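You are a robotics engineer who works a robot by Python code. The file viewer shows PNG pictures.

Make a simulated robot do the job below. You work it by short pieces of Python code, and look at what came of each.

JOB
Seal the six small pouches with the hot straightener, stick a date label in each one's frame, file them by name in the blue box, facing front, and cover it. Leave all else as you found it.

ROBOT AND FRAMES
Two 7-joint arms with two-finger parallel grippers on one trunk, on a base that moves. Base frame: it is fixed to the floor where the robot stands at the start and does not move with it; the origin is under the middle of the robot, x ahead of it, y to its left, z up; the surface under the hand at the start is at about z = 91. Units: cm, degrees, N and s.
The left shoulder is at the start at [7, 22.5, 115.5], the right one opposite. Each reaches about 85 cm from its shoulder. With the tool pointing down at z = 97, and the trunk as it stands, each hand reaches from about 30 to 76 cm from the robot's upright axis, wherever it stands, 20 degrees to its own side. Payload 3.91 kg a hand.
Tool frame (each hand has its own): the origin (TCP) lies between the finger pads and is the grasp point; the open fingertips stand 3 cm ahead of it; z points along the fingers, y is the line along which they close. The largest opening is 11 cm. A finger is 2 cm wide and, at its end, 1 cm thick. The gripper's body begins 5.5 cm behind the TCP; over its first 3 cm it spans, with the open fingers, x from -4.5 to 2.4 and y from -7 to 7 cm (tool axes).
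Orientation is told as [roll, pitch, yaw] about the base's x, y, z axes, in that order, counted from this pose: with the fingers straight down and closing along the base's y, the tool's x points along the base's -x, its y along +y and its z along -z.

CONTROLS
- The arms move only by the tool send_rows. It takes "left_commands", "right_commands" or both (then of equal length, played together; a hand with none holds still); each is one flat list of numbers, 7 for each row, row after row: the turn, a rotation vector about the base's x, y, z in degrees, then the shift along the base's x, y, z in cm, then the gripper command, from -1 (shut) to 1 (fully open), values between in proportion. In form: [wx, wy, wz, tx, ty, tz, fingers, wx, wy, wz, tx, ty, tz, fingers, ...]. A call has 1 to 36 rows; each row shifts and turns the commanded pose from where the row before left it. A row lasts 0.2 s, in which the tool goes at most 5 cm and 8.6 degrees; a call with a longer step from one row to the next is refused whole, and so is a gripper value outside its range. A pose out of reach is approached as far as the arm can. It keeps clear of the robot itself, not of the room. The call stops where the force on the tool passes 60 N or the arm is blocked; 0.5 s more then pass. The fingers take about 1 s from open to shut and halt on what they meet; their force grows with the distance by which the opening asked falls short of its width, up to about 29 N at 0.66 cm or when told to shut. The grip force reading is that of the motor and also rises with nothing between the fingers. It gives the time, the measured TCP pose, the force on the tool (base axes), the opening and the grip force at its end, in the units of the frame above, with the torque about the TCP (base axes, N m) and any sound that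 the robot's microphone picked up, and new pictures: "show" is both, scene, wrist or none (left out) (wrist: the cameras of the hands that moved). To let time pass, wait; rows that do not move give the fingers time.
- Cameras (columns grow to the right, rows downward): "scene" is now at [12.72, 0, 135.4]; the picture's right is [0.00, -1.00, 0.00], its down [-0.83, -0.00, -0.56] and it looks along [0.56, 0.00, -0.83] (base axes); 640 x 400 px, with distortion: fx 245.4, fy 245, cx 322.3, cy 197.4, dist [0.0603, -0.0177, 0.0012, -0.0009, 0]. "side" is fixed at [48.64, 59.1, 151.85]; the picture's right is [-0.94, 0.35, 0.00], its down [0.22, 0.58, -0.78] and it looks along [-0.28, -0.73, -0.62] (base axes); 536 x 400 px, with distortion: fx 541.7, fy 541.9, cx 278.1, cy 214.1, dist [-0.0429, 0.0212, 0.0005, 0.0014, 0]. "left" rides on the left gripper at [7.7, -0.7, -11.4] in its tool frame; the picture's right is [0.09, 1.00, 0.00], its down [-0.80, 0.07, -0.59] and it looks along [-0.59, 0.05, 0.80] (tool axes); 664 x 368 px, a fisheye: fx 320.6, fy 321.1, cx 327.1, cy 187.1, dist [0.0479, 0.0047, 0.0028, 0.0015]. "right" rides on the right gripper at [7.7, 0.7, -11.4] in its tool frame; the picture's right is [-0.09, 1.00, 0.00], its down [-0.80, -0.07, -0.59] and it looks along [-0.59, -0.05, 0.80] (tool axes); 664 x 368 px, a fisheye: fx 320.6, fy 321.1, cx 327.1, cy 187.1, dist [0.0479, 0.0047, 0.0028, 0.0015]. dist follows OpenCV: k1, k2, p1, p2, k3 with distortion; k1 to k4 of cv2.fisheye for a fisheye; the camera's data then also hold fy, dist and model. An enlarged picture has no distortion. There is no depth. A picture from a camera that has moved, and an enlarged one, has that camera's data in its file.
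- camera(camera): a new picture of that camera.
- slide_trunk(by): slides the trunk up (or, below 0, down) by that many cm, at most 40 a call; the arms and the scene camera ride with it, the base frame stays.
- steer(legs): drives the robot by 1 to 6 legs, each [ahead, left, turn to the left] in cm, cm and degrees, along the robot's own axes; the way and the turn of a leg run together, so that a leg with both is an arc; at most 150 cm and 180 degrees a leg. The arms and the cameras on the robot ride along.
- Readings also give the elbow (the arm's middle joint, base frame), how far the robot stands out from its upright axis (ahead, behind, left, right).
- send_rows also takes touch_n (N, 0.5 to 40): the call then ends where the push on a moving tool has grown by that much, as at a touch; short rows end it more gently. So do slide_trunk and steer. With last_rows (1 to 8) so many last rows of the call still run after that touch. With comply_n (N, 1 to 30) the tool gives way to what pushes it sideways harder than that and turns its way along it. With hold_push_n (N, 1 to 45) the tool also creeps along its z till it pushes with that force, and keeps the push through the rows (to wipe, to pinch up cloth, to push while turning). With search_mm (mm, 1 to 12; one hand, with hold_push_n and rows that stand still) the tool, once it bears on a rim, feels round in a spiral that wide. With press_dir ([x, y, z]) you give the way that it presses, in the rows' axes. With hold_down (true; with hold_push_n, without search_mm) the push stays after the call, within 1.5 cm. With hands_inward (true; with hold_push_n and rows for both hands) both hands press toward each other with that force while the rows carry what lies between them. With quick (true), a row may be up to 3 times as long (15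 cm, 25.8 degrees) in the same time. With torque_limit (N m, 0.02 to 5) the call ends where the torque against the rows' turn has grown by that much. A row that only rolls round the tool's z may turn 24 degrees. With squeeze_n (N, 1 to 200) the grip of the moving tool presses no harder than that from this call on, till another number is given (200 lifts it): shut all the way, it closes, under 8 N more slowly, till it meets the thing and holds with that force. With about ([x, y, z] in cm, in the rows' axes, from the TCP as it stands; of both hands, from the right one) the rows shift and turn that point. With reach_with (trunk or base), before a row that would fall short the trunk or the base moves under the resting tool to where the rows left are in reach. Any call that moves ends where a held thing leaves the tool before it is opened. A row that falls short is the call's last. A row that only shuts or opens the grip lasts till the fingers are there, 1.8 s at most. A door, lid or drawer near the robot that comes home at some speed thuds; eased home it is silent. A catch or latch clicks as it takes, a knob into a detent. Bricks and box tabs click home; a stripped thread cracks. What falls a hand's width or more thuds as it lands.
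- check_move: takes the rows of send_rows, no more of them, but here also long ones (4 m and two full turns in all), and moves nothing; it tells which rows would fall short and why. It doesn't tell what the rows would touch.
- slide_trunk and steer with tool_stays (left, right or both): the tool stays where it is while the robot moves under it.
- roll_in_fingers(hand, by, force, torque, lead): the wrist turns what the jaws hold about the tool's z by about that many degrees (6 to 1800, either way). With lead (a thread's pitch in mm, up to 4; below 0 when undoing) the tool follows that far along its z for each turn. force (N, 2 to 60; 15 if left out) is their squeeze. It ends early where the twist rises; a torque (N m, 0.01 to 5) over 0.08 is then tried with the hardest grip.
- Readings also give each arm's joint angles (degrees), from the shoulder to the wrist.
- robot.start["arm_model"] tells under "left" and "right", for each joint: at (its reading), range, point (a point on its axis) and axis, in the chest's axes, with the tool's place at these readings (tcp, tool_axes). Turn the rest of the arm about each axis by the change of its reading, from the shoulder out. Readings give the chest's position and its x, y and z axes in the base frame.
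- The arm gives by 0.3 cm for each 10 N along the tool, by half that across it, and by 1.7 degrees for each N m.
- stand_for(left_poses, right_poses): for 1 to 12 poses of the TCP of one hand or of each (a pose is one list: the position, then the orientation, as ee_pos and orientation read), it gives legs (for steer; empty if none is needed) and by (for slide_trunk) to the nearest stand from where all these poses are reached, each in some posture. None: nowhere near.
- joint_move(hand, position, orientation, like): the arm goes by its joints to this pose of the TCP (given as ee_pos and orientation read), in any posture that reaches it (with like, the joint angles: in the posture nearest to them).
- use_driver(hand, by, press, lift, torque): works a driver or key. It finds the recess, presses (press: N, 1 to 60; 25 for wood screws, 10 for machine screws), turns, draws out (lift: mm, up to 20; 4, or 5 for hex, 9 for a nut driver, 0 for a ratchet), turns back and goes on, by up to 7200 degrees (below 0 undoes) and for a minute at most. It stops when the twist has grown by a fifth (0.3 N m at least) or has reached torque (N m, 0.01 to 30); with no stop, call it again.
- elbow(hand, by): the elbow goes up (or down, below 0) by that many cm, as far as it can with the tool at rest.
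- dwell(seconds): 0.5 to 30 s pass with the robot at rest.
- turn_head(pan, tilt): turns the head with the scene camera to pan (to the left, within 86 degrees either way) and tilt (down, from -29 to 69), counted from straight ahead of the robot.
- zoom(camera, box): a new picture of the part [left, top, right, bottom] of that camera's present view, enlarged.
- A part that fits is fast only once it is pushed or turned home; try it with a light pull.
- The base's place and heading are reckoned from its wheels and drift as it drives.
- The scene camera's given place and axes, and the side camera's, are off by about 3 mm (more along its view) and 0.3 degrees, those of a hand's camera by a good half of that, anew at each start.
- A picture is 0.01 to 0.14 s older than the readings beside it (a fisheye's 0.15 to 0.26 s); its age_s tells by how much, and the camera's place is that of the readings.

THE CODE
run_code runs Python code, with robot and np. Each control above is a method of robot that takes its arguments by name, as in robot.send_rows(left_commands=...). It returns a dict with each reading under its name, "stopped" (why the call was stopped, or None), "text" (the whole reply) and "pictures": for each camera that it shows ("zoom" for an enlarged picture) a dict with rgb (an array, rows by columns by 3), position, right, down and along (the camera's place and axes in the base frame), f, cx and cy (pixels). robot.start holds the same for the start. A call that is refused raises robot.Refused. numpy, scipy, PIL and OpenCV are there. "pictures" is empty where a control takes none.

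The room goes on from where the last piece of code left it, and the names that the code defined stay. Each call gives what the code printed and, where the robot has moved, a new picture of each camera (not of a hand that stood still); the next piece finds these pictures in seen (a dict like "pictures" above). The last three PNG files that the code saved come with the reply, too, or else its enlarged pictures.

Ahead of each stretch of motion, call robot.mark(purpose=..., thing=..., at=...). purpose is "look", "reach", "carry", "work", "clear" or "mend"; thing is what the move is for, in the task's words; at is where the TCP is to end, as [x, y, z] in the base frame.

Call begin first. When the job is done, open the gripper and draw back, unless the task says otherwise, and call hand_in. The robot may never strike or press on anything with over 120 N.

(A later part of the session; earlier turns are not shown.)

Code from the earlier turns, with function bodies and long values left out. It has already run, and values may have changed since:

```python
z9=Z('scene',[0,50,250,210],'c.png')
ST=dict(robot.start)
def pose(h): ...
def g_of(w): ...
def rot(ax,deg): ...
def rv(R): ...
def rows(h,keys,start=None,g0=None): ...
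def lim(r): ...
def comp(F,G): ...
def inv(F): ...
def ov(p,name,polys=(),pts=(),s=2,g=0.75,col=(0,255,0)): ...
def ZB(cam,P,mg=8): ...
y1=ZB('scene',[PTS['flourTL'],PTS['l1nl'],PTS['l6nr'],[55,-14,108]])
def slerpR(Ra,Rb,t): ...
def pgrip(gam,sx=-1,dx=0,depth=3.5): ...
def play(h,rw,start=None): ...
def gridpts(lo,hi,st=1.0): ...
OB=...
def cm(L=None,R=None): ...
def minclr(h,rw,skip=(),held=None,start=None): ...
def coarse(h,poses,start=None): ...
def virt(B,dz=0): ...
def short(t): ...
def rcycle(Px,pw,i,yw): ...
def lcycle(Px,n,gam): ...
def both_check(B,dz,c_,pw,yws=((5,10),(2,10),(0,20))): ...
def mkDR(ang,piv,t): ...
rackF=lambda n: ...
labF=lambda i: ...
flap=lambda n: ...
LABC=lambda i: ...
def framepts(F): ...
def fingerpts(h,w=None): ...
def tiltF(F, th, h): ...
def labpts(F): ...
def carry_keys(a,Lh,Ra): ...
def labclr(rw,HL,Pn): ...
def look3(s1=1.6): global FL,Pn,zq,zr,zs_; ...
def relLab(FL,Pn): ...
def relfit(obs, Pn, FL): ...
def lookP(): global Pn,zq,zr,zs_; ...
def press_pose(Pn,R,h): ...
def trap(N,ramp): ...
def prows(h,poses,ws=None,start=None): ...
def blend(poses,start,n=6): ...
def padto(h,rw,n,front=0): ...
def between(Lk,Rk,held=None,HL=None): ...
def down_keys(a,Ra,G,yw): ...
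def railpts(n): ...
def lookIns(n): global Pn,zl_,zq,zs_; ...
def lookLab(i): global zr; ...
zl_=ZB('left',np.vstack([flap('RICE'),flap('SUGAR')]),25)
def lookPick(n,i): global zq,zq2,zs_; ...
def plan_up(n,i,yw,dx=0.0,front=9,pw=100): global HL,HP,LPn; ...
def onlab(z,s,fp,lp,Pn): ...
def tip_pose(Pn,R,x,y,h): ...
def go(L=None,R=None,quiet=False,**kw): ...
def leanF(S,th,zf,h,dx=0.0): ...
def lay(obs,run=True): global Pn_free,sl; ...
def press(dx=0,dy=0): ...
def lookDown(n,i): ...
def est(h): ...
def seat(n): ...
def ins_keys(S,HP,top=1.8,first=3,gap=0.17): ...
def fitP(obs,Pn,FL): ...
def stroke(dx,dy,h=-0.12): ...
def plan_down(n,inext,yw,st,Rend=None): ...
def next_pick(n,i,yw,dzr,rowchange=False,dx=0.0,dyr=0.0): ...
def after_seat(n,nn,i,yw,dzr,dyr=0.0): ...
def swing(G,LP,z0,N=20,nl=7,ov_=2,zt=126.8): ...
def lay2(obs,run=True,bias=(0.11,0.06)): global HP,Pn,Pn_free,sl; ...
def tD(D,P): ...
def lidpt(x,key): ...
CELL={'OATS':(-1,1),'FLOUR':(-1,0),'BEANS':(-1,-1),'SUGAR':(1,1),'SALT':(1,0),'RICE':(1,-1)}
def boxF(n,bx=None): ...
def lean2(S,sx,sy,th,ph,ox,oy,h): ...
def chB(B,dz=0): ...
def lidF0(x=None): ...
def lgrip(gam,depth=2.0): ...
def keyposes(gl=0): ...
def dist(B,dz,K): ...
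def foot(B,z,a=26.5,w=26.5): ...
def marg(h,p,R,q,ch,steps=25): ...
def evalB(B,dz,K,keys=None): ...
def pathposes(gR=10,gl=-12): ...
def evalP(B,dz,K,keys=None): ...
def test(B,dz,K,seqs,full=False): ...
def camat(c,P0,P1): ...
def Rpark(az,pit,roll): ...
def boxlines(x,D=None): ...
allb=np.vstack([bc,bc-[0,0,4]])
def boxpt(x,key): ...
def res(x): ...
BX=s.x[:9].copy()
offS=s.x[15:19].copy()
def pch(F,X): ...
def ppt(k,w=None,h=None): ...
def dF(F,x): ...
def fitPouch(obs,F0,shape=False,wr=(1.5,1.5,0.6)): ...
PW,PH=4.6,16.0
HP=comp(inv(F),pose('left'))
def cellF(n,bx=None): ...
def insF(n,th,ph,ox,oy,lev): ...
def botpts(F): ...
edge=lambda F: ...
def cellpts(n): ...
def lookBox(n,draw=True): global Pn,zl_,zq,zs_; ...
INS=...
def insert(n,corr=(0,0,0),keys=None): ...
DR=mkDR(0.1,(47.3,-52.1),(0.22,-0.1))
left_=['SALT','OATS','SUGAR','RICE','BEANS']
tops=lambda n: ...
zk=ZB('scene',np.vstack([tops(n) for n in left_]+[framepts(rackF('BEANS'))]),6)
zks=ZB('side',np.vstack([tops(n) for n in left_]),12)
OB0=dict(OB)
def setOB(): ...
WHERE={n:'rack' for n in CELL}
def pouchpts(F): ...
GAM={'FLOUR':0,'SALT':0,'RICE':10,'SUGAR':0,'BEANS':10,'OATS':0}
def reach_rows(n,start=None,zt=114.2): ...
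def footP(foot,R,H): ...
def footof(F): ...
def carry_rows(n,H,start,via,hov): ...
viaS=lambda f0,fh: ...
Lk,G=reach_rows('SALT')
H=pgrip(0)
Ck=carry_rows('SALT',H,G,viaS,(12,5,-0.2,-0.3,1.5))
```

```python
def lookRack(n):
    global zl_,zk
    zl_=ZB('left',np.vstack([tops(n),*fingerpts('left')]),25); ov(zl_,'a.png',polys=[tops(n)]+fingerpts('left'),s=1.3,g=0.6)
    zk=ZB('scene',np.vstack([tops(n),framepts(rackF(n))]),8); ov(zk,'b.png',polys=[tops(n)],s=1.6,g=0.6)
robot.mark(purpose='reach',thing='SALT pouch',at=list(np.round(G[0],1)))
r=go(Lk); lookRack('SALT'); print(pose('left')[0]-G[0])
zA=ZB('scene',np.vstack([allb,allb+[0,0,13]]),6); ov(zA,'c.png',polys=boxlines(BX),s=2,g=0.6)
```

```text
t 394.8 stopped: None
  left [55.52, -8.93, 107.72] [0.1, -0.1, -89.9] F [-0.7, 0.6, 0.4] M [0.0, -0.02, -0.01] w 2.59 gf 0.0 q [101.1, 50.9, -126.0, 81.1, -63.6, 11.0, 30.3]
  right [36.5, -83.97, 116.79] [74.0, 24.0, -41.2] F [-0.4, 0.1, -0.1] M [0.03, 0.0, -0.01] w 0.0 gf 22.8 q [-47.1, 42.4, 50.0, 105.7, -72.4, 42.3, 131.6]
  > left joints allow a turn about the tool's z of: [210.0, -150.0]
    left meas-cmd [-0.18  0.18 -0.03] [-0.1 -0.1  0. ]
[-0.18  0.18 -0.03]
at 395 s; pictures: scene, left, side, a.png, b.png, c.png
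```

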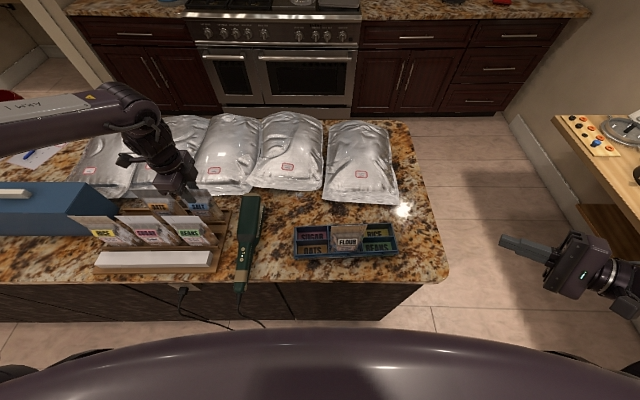

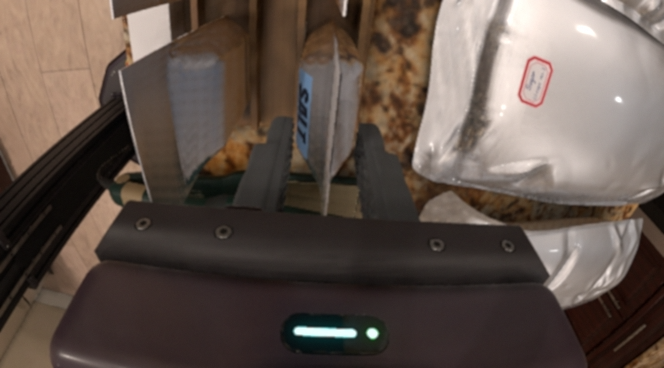

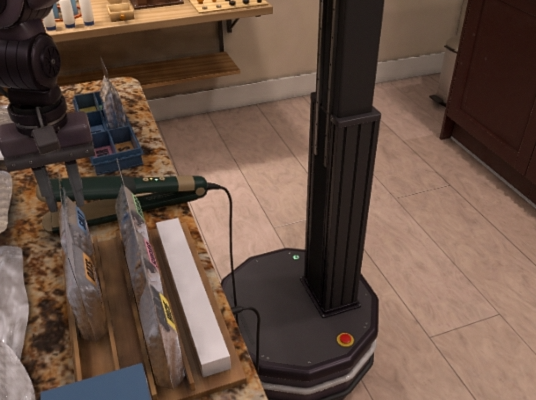

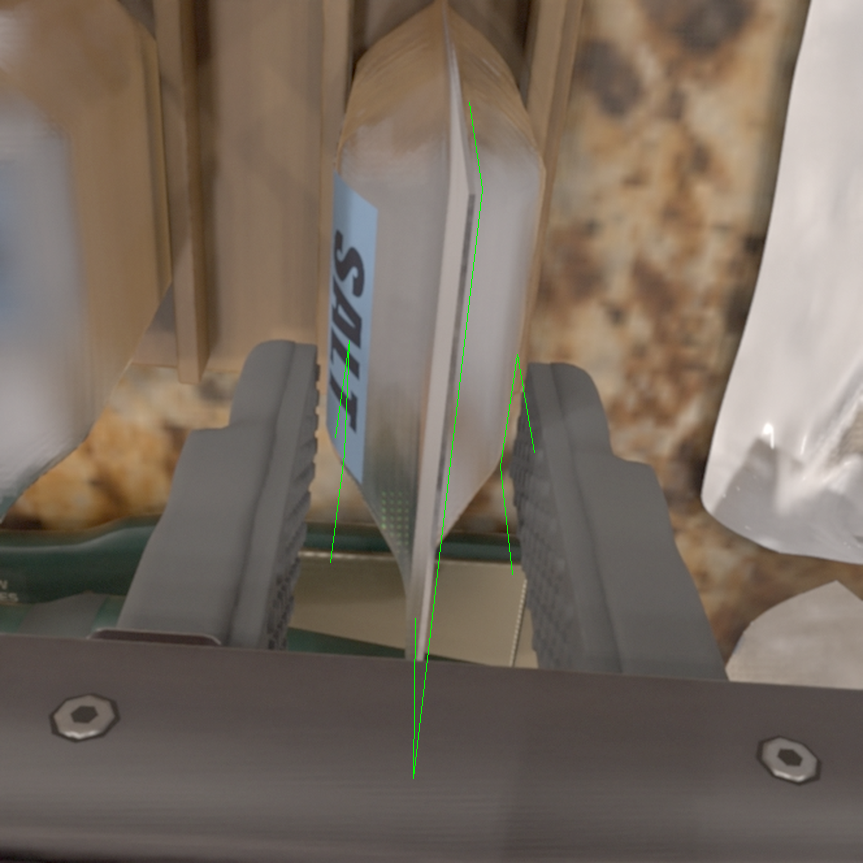

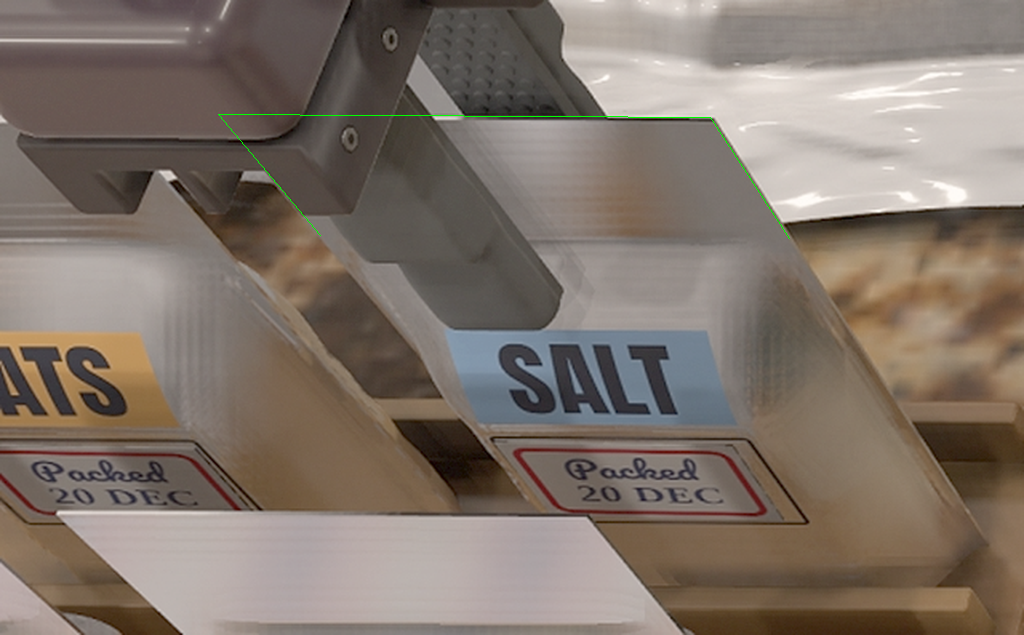

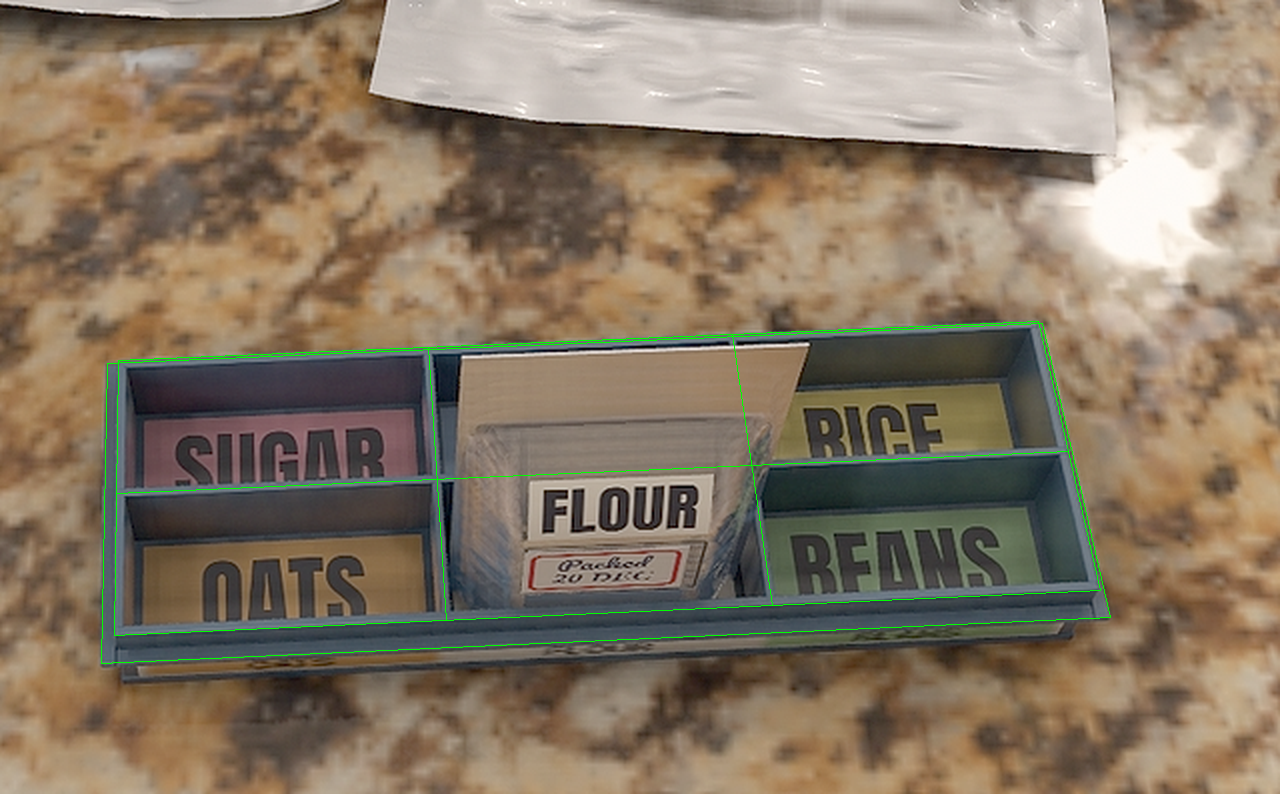

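```python
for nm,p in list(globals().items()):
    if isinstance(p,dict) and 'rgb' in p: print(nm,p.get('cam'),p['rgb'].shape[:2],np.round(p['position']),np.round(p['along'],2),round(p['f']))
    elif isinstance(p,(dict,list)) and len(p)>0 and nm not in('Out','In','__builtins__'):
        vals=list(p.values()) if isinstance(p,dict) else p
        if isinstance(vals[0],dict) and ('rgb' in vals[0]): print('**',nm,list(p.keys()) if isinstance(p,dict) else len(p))
import os; print(os.getcwd(),sorted(os.listdir('.'))[:80])
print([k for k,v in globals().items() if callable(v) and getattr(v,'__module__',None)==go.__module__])
```

```text
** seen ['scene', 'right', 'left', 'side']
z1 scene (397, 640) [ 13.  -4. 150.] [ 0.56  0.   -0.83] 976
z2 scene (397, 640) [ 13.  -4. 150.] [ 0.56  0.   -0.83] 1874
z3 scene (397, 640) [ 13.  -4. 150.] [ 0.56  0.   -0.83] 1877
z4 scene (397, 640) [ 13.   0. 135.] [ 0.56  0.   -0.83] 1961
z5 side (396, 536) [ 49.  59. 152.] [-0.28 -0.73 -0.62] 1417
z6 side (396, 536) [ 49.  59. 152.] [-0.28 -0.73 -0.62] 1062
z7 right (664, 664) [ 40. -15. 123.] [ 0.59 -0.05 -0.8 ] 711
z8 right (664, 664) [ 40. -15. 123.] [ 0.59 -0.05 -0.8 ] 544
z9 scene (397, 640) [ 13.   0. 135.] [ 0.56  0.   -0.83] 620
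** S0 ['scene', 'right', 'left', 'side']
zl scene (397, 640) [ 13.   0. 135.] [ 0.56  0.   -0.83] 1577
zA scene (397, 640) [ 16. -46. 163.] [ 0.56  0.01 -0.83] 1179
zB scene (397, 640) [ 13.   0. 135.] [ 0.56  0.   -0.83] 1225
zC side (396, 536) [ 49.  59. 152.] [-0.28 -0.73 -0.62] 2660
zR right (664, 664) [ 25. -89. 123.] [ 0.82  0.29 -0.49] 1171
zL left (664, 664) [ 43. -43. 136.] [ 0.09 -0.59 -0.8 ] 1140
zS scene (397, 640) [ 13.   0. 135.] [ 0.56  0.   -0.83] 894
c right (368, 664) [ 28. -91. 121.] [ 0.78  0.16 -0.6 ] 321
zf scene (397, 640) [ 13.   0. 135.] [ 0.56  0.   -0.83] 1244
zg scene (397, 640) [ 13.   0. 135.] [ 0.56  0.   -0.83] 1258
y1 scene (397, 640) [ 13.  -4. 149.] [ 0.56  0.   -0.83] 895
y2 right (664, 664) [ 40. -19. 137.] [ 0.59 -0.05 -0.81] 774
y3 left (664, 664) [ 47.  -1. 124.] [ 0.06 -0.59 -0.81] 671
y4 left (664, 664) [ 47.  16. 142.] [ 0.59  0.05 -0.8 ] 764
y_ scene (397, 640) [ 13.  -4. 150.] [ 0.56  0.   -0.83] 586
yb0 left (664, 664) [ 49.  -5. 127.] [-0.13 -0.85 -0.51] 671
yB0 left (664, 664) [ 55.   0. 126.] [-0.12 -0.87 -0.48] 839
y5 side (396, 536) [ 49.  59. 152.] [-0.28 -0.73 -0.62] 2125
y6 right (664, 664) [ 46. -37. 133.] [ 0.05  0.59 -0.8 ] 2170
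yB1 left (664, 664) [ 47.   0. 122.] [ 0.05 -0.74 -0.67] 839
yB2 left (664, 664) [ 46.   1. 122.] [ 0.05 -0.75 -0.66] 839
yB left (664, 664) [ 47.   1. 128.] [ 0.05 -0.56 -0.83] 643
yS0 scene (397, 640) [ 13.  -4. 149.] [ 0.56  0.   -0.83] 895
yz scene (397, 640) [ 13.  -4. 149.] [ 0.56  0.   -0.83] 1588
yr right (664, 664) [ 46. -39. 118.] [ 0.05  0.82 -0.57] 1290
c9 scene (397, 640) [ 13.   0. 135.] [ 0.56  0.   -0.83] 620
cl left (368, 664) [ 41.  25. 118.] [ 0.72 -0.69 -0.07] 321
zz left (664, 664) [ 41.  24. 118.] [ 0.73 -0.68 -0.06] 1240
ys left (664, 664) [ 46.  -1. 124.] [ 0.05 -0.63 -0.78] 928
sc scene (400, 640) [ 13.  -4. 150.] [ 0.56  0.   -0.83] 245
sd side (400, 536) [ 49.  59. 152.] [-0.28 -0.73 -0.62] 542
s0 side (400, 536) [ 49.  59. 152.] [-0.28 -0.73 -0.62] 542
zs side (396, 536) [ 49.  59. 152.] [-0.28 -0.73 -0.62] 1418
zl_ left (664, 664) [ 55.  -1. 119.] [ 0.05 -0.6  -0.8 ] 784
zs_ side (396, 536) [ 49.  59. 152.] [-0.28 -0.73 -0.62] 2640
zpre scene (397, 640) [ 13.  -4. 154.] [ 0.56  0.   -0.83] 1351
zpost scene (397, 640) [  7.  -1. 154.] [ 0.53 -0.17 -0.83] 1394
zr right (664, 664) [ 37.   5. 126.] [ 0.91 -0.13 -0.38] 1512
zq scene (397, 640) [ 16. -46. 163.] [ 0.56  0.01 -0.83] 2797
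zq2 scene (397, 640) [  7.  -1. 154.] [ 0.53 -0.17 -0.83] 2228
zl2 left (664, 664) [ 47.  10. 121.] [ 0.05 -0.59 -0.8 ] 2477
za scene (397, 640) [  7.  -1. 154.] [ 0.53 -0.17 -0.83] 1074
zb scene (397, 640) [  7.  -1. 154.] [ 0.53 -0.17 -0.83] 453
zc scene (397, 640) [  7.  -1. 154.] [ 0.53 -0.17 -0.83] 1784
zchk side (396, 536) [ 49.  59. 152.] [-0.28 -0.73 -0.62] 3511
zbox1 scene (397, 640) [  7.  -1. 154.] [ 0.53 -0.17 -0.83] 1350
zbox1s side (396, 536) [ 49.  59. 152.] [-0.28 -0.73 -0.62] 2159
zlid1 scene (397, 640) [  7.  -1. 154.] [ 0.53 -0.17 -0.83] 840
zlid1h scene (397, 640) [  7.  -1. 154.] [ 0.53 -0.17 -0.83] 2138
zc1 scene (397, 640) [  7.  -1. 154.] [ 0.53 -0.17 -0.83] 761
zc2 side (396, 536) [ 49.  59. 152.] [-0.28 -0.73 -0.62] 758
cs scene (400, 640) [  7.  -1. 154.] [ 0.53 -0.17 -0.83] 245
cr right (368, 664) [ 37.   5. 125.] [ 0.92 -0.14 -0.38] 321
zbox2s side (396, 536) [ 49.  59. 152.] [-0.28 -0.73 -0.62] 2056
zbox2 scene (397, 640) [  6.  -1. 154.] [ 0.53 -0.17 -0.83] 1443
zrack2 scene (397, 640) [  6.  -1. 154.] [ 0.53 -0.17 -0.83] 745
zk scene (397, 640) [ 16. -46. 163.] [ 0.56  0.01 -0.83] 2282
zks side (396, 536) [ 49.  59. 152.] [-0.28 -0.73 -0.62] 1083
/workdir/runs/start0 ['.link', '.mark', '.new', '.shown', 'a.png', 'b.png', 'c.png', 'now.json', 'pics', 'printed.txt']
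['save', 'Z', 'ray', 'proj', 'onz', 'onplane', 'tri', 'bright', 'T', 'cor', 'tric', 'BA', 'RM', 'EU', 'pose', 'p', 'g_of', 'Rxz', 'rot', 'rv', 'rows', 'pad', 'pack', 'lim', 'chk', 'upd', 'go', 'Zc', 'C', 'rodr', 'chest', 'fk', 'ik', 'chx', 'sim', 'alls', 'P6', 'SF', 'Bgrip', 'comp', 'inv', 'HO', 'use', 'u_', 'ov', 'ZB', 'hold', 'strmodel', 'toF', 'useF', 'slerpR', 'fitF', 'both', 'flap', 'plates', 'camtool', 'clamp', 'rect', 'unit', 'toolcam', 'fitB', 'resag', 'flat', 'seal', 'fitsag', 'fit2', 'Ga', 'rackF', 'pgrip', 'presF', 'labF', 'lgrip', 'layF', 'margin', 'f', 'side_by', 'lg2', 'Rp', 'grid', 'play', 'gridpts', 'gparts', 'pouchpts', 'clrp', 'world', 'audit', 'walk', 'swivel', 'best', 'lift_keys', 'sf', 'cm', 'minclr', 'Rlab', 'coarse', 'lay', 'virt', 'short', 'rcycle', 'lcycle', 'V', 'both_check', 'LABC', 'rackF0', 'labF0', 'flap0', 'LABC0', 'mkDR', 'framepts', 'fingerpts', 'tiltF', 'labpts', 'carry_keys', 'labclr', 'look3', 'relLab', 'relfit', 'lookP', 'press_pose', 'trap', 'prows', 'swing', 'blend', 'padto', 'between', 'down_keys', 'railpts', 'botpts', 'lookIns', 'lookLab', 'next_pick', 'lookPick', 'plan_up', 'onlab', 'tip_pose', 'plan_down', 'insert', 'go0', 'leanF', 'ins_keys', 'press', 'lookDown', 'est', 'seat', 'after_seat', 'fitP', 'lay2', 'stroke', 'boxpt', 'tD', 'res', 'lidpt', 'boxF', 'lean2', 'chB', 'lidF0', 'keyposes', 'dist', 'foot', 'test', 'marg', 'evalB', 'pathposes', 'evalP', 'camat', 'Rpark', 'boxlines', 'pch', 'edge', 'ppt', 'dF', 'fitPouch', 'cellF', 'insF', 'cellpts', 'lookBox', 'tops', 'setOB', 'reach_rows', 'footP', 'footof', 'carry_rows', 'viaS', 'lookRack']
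at 395 s; pictures: none, as the robot has not moved
```

```python
ov(z9,'a.png',s=2,g=0.8); ov(y1,'b.png',s=2,g=0.8)
zn=ZB('scene',np.vstack([tops('BEANS'),tops('SUGAR')]),6); ov(zn,'c.png',s=2,g=0.9)
```

```text
at 395 s; pictures: a.png, b.png, c.png
```

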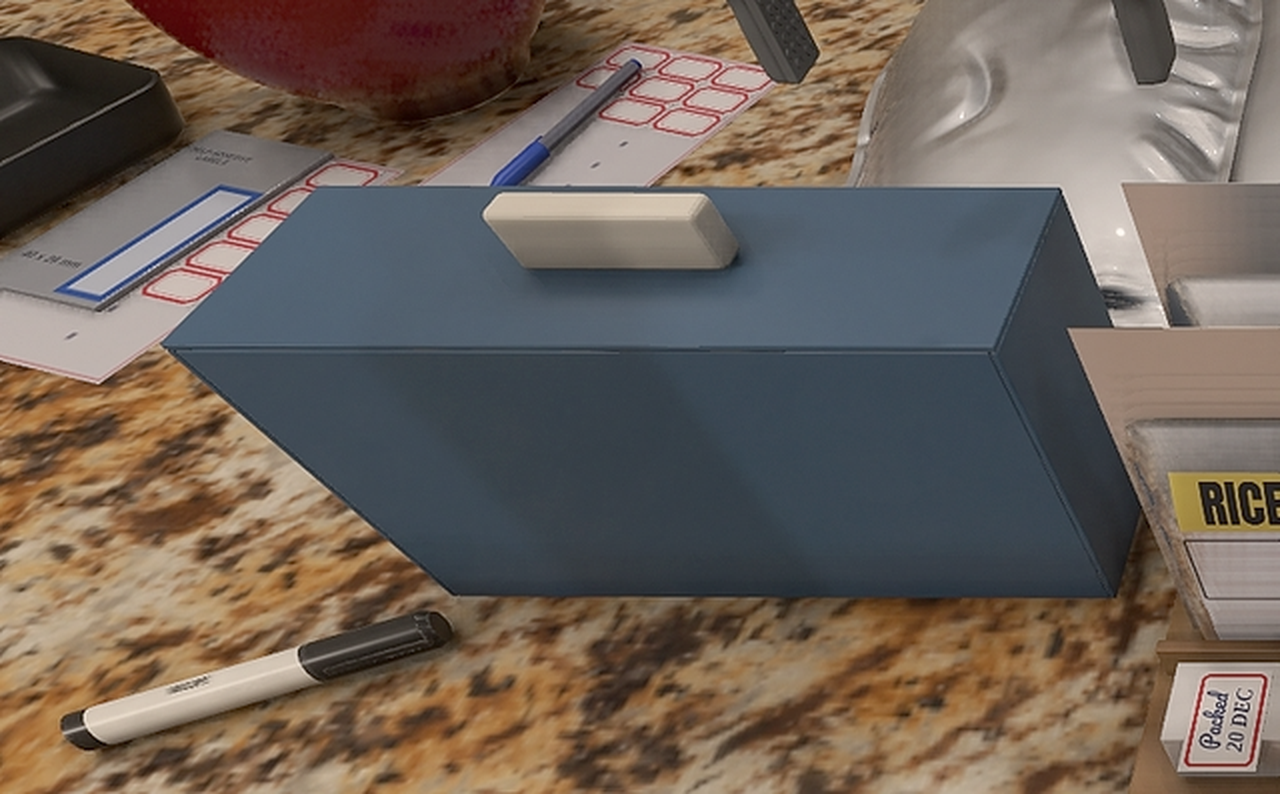

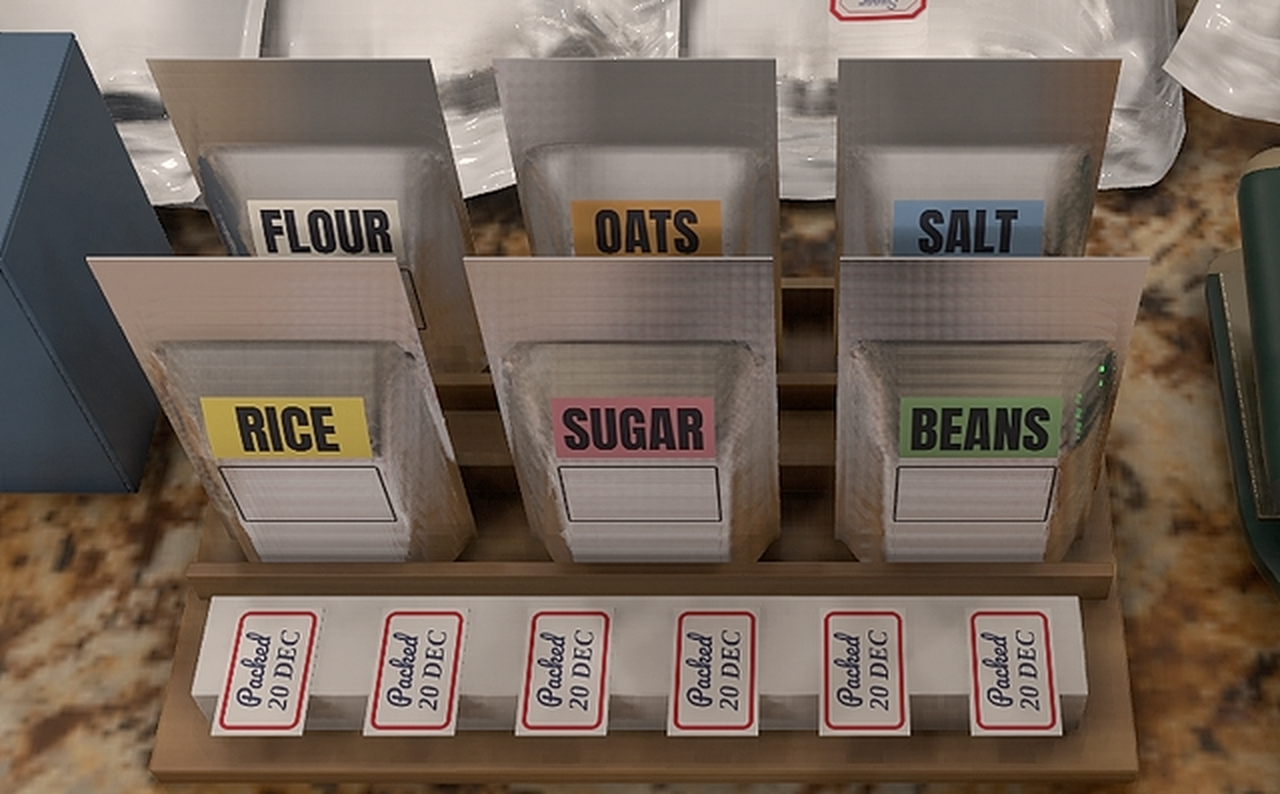

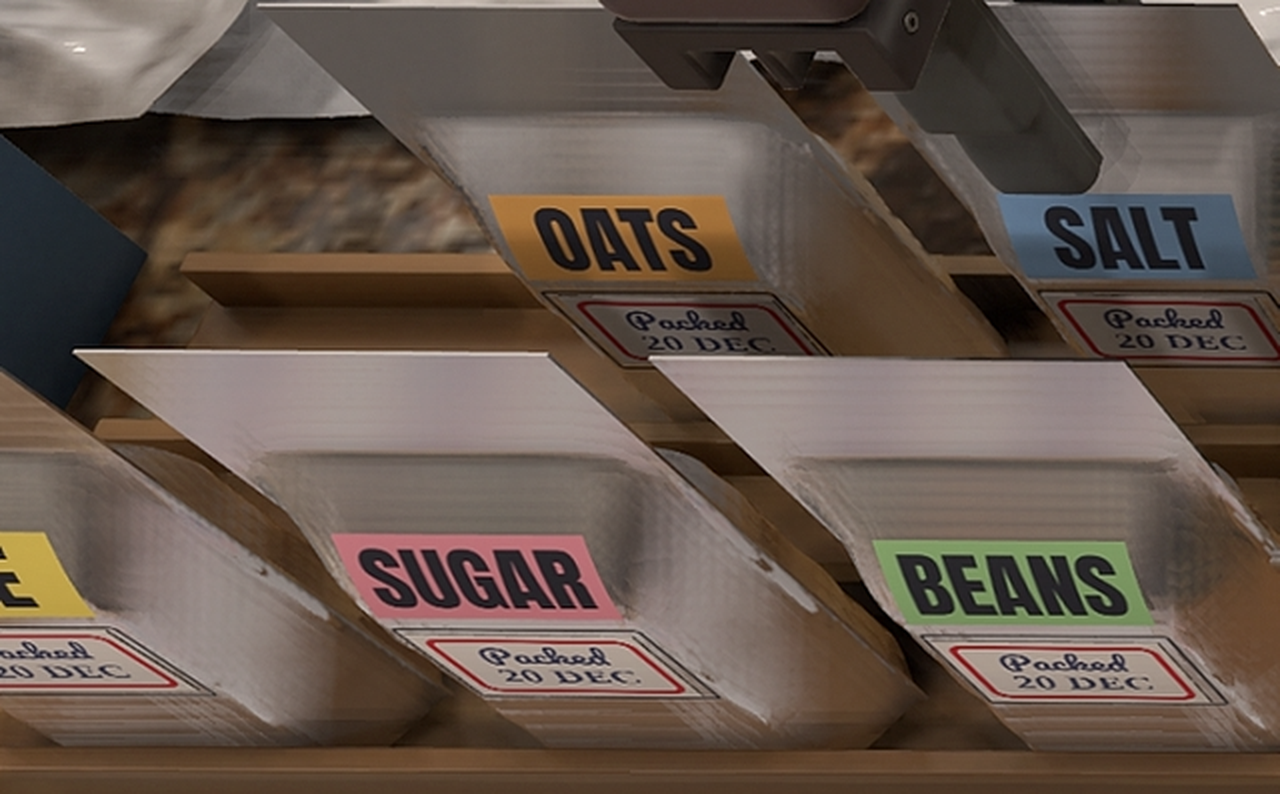

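```python
def take(n,via,hov,dx=None):
    global HP
    G=comp(rackF(n),pgrip(GAM[n])); p,R=pose('left')
    dx=(G[0][0]-p[0])*0.6 if dx is None else dx
    robot.mark(purpose='reach',thing=n+' pouch',at=list(np.round(G[0],1)))
    if abs(dx)>0.08: Lk=np.array([[0,0,0,dx,0,0,g_of(1.6)],[0,0,0,0,0,0,-1.]])
    else: Lk=np.array([[0,0,0,0,0,0,-1.]])
    r=go(Lk)
    if ST['left_gripper_force']<20 or ST['left_grip_width']>0.2: r=go(np.array([[0,0,0,0,0,0,-1.]]))
    H=comp(inv(rackF(n)),pose('left')); a=rv(H[1]@pgrip(GAM[n])[1].T)
    HP=(H[0]*[1,1,0],rot([0,0,1],a[2])@pgrip(GAM[n])[1]); print('HP',HP[0],a)
    WHERE[n]='hand'; setOB()
    Ck=carry_rows(n,HP,est('left'),via,hov); t=cm(Ck); cl=minclr('left',Ck,held=HP,start=est('left'),skip=['rails','rack','box']); print(lim(Ck),short(t),cl[:3])
    if not t.startswith('every') or ST['left_grip_width']<0.02: return
    robot.mark(purpose='carry',thing=n+' pouch',at=list(np.round(comp(insF(n,0,0,0,0,-3.36),HP)[0],1)))
    r=go(Ck); lookBox(n)
take('SALT',viaS,(12,5,-0.1,-0.3,1.5))
```

```text
t 395.5 stopped: None
  left [55.66, -9.0, 107.7] [0.1, -0.1, -89.9] F [1.3, -0.4, 0.0] M [0.01, -0.07, 0.0] w 0.11 gf 29.2 q [101.0, 50.8, -126.0, 80.9, -63.6, 11.0, 30.2]
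  right [36.53, -83.97, 116.79] [73.9, 24.0, -41.2] F [-0.2, 0.7, 1.3] M [-0.02, 0.0, -0.01] w 0.0 gf 22.4 q [-47.1, 42.4, 50.0, 105.7, -72.4, 42.3, 131.6]
  > left joints allow a turn about the tool's z of: [210.0, -150.0]
    left meas-cmd [-0.16  0.11 -0.05] [-0.1 -0.1  0. ]
HP [-0.11 -0.55  0.  ] [0.1 0.  0.1]
(22, np.float64(1.3), np.float64(3.9)) OK [(0.4, 'held', 'FLOUR', 22), (0.7, 'held', 'FLOUR', 21), (1.1, 'held', 'FLOUR', 20)]
t 401.0 stopped: None
  left [52.66, -50.74, 111.5] [-12.2, -5.3, -86.6] F [-0.6, -0.2, -2.1] M [0.06, -0.05, 0.01] w 0.11 gf 29.3 q [96.2, -1.3, -114.3, 66.0, -68.4, 28.4, 71.8]
  right [36.51, -84.04, 116.7] [74.0, 24.1, -41.2] F [0.3, 0.1, 0.6] M [-0.03, 0.0, -0.02] w 0.0 gf 22.4 q [-47.1, 42.3, 49.3, 105.6, -72.1, 42.1, 131.0]
  > left joints allow a turn about the tool's z of: [270.0, -110.0]
    left meas-cmd [-0.18  0.13  0.06] [-0.3  0.1  0.1]
foot in cell frame [0.27 1.6  0.24] [-12.19  -0.5    5.19]
at 401 s; pictures: scene, left, side, a.png, b.png, c.png
```

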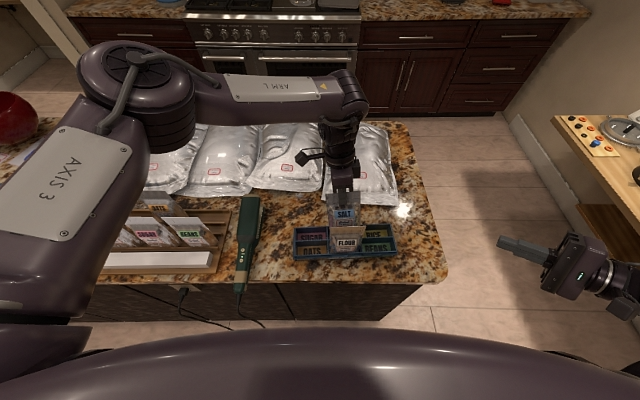

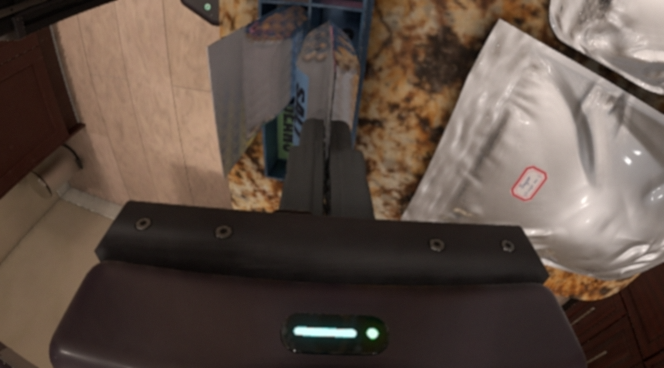

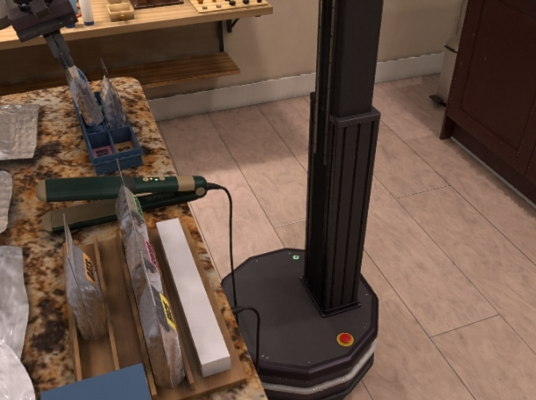

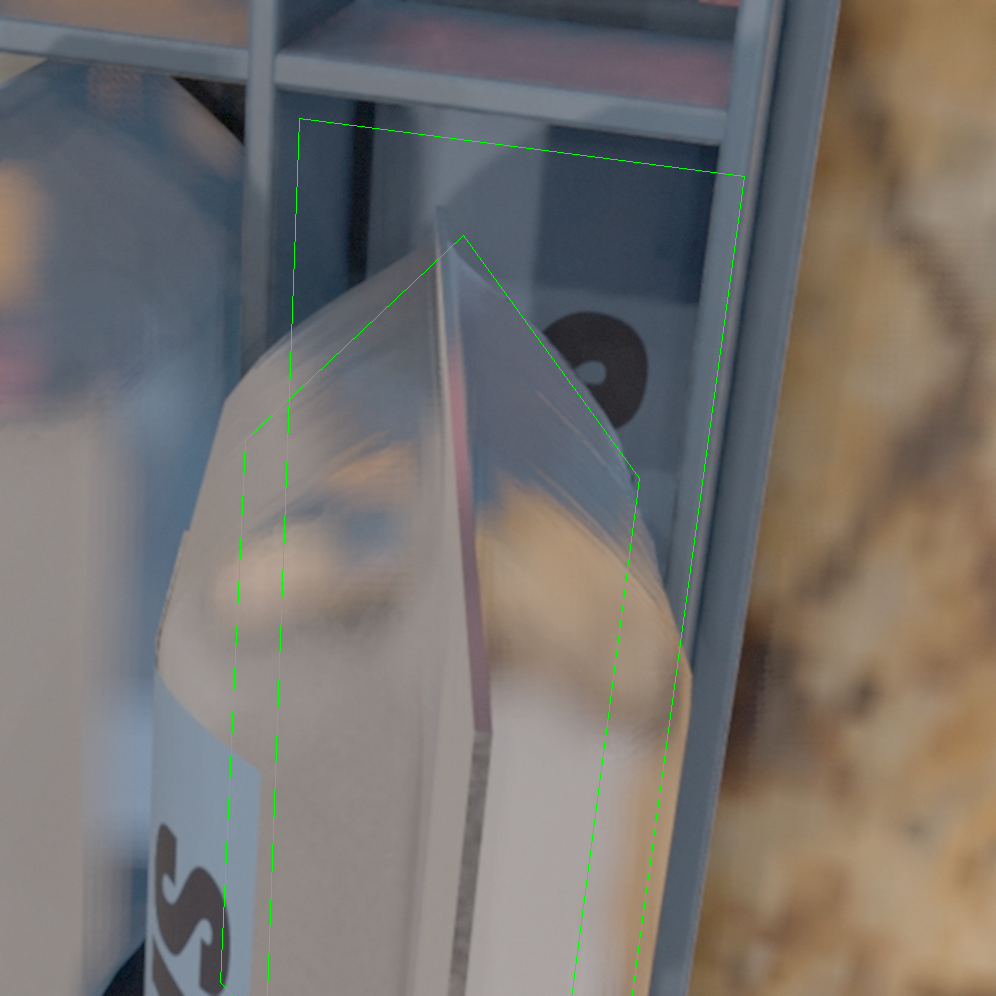

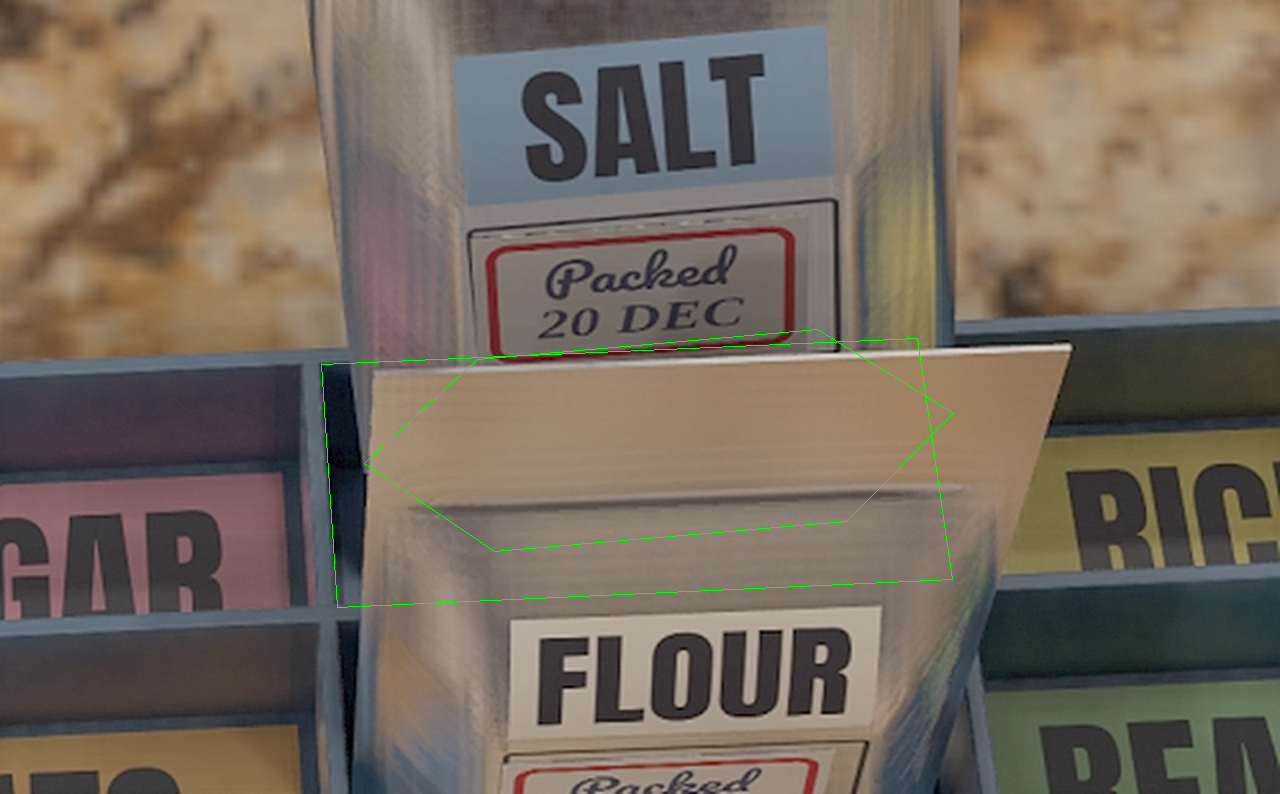

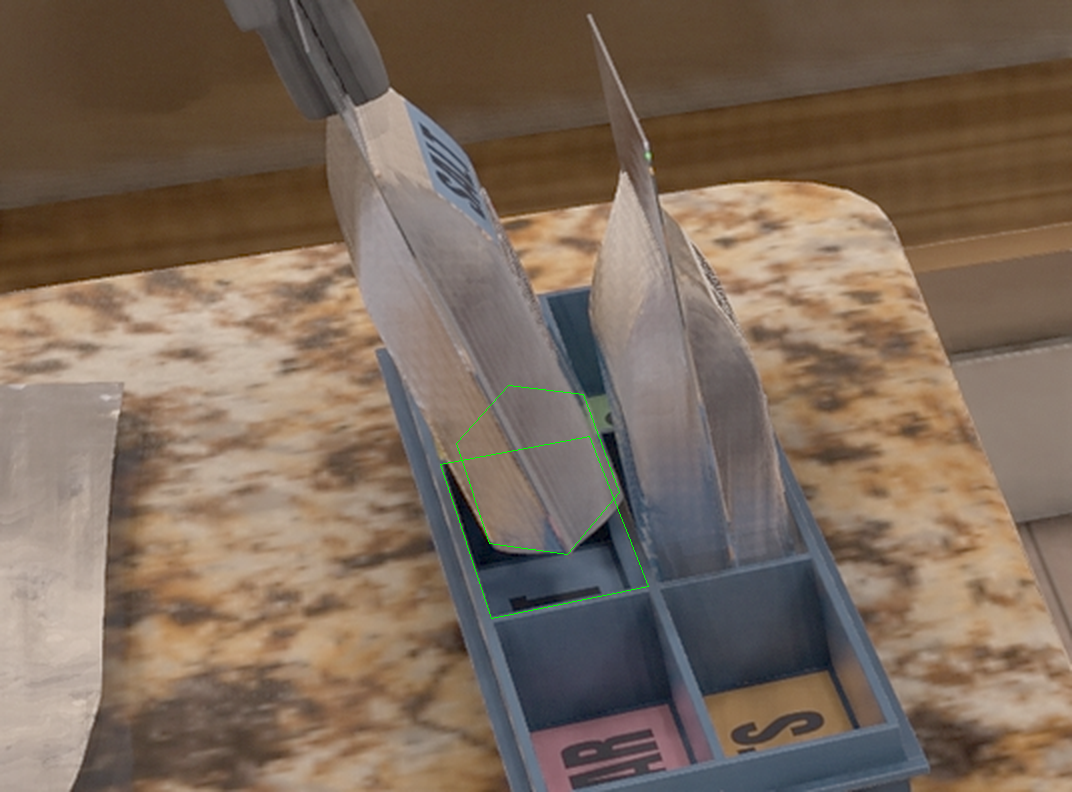

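```python
INS=[(2,(12,5,-0.15,-0.25,0.25)),(2,(11.5,5,0.1,0.08,0.1)),(2,(6,2.5,0.04,0.05,-0.8)),(3,(0,0,0,0,-2.4)),(2,(0,0,0,0,-3.65))]
r=insert('SALT'); lookBox('SALT')
```

```text
t 404.8 stopped: stopped in row 11 (left hand): the force on the tool changed by as much as was asked; the commanded pose now lies on the row's line, as far along as the tool got
  left [49.65, -52.08, 107.04] [-0.2, -0.1, -86.6] F [0.0, -0.2, -2.2] M [0.05, -0.08, 0.0] w 0.11 gf 28.6 q [93.2, -3.2, -115.1, 76.7, -65.6, 8.7, 84.1]
  right [36.57, -83.89, 116.74] [73.9, 24.1, -41.2] F [0.0, -0.4, 0.0] M [-0.01, 0.02, 0.0] w 0.0 gf 22.7 q [-47.0, 42.3, 49.3, 105.6, -72.1, 42.0, 131.1]
  > left joints allow a turn about the tool's z of: [160.0, -100.0]
  > stopped in row 11 (left hand): the force on the tool changed by as much as was asked; the commanded pose now lies on the row's line, as far along as the tool got
foot in cell frame [ 0.06 -3.28  0.12] [-0.2   0.08  0.  ]
foot in cell frame [ 0.06 -3.28  0.12] [-0.2   0.08  0.  ]
at 405 s; pictures: scene, left, side, a.png, b.png, c.png
```

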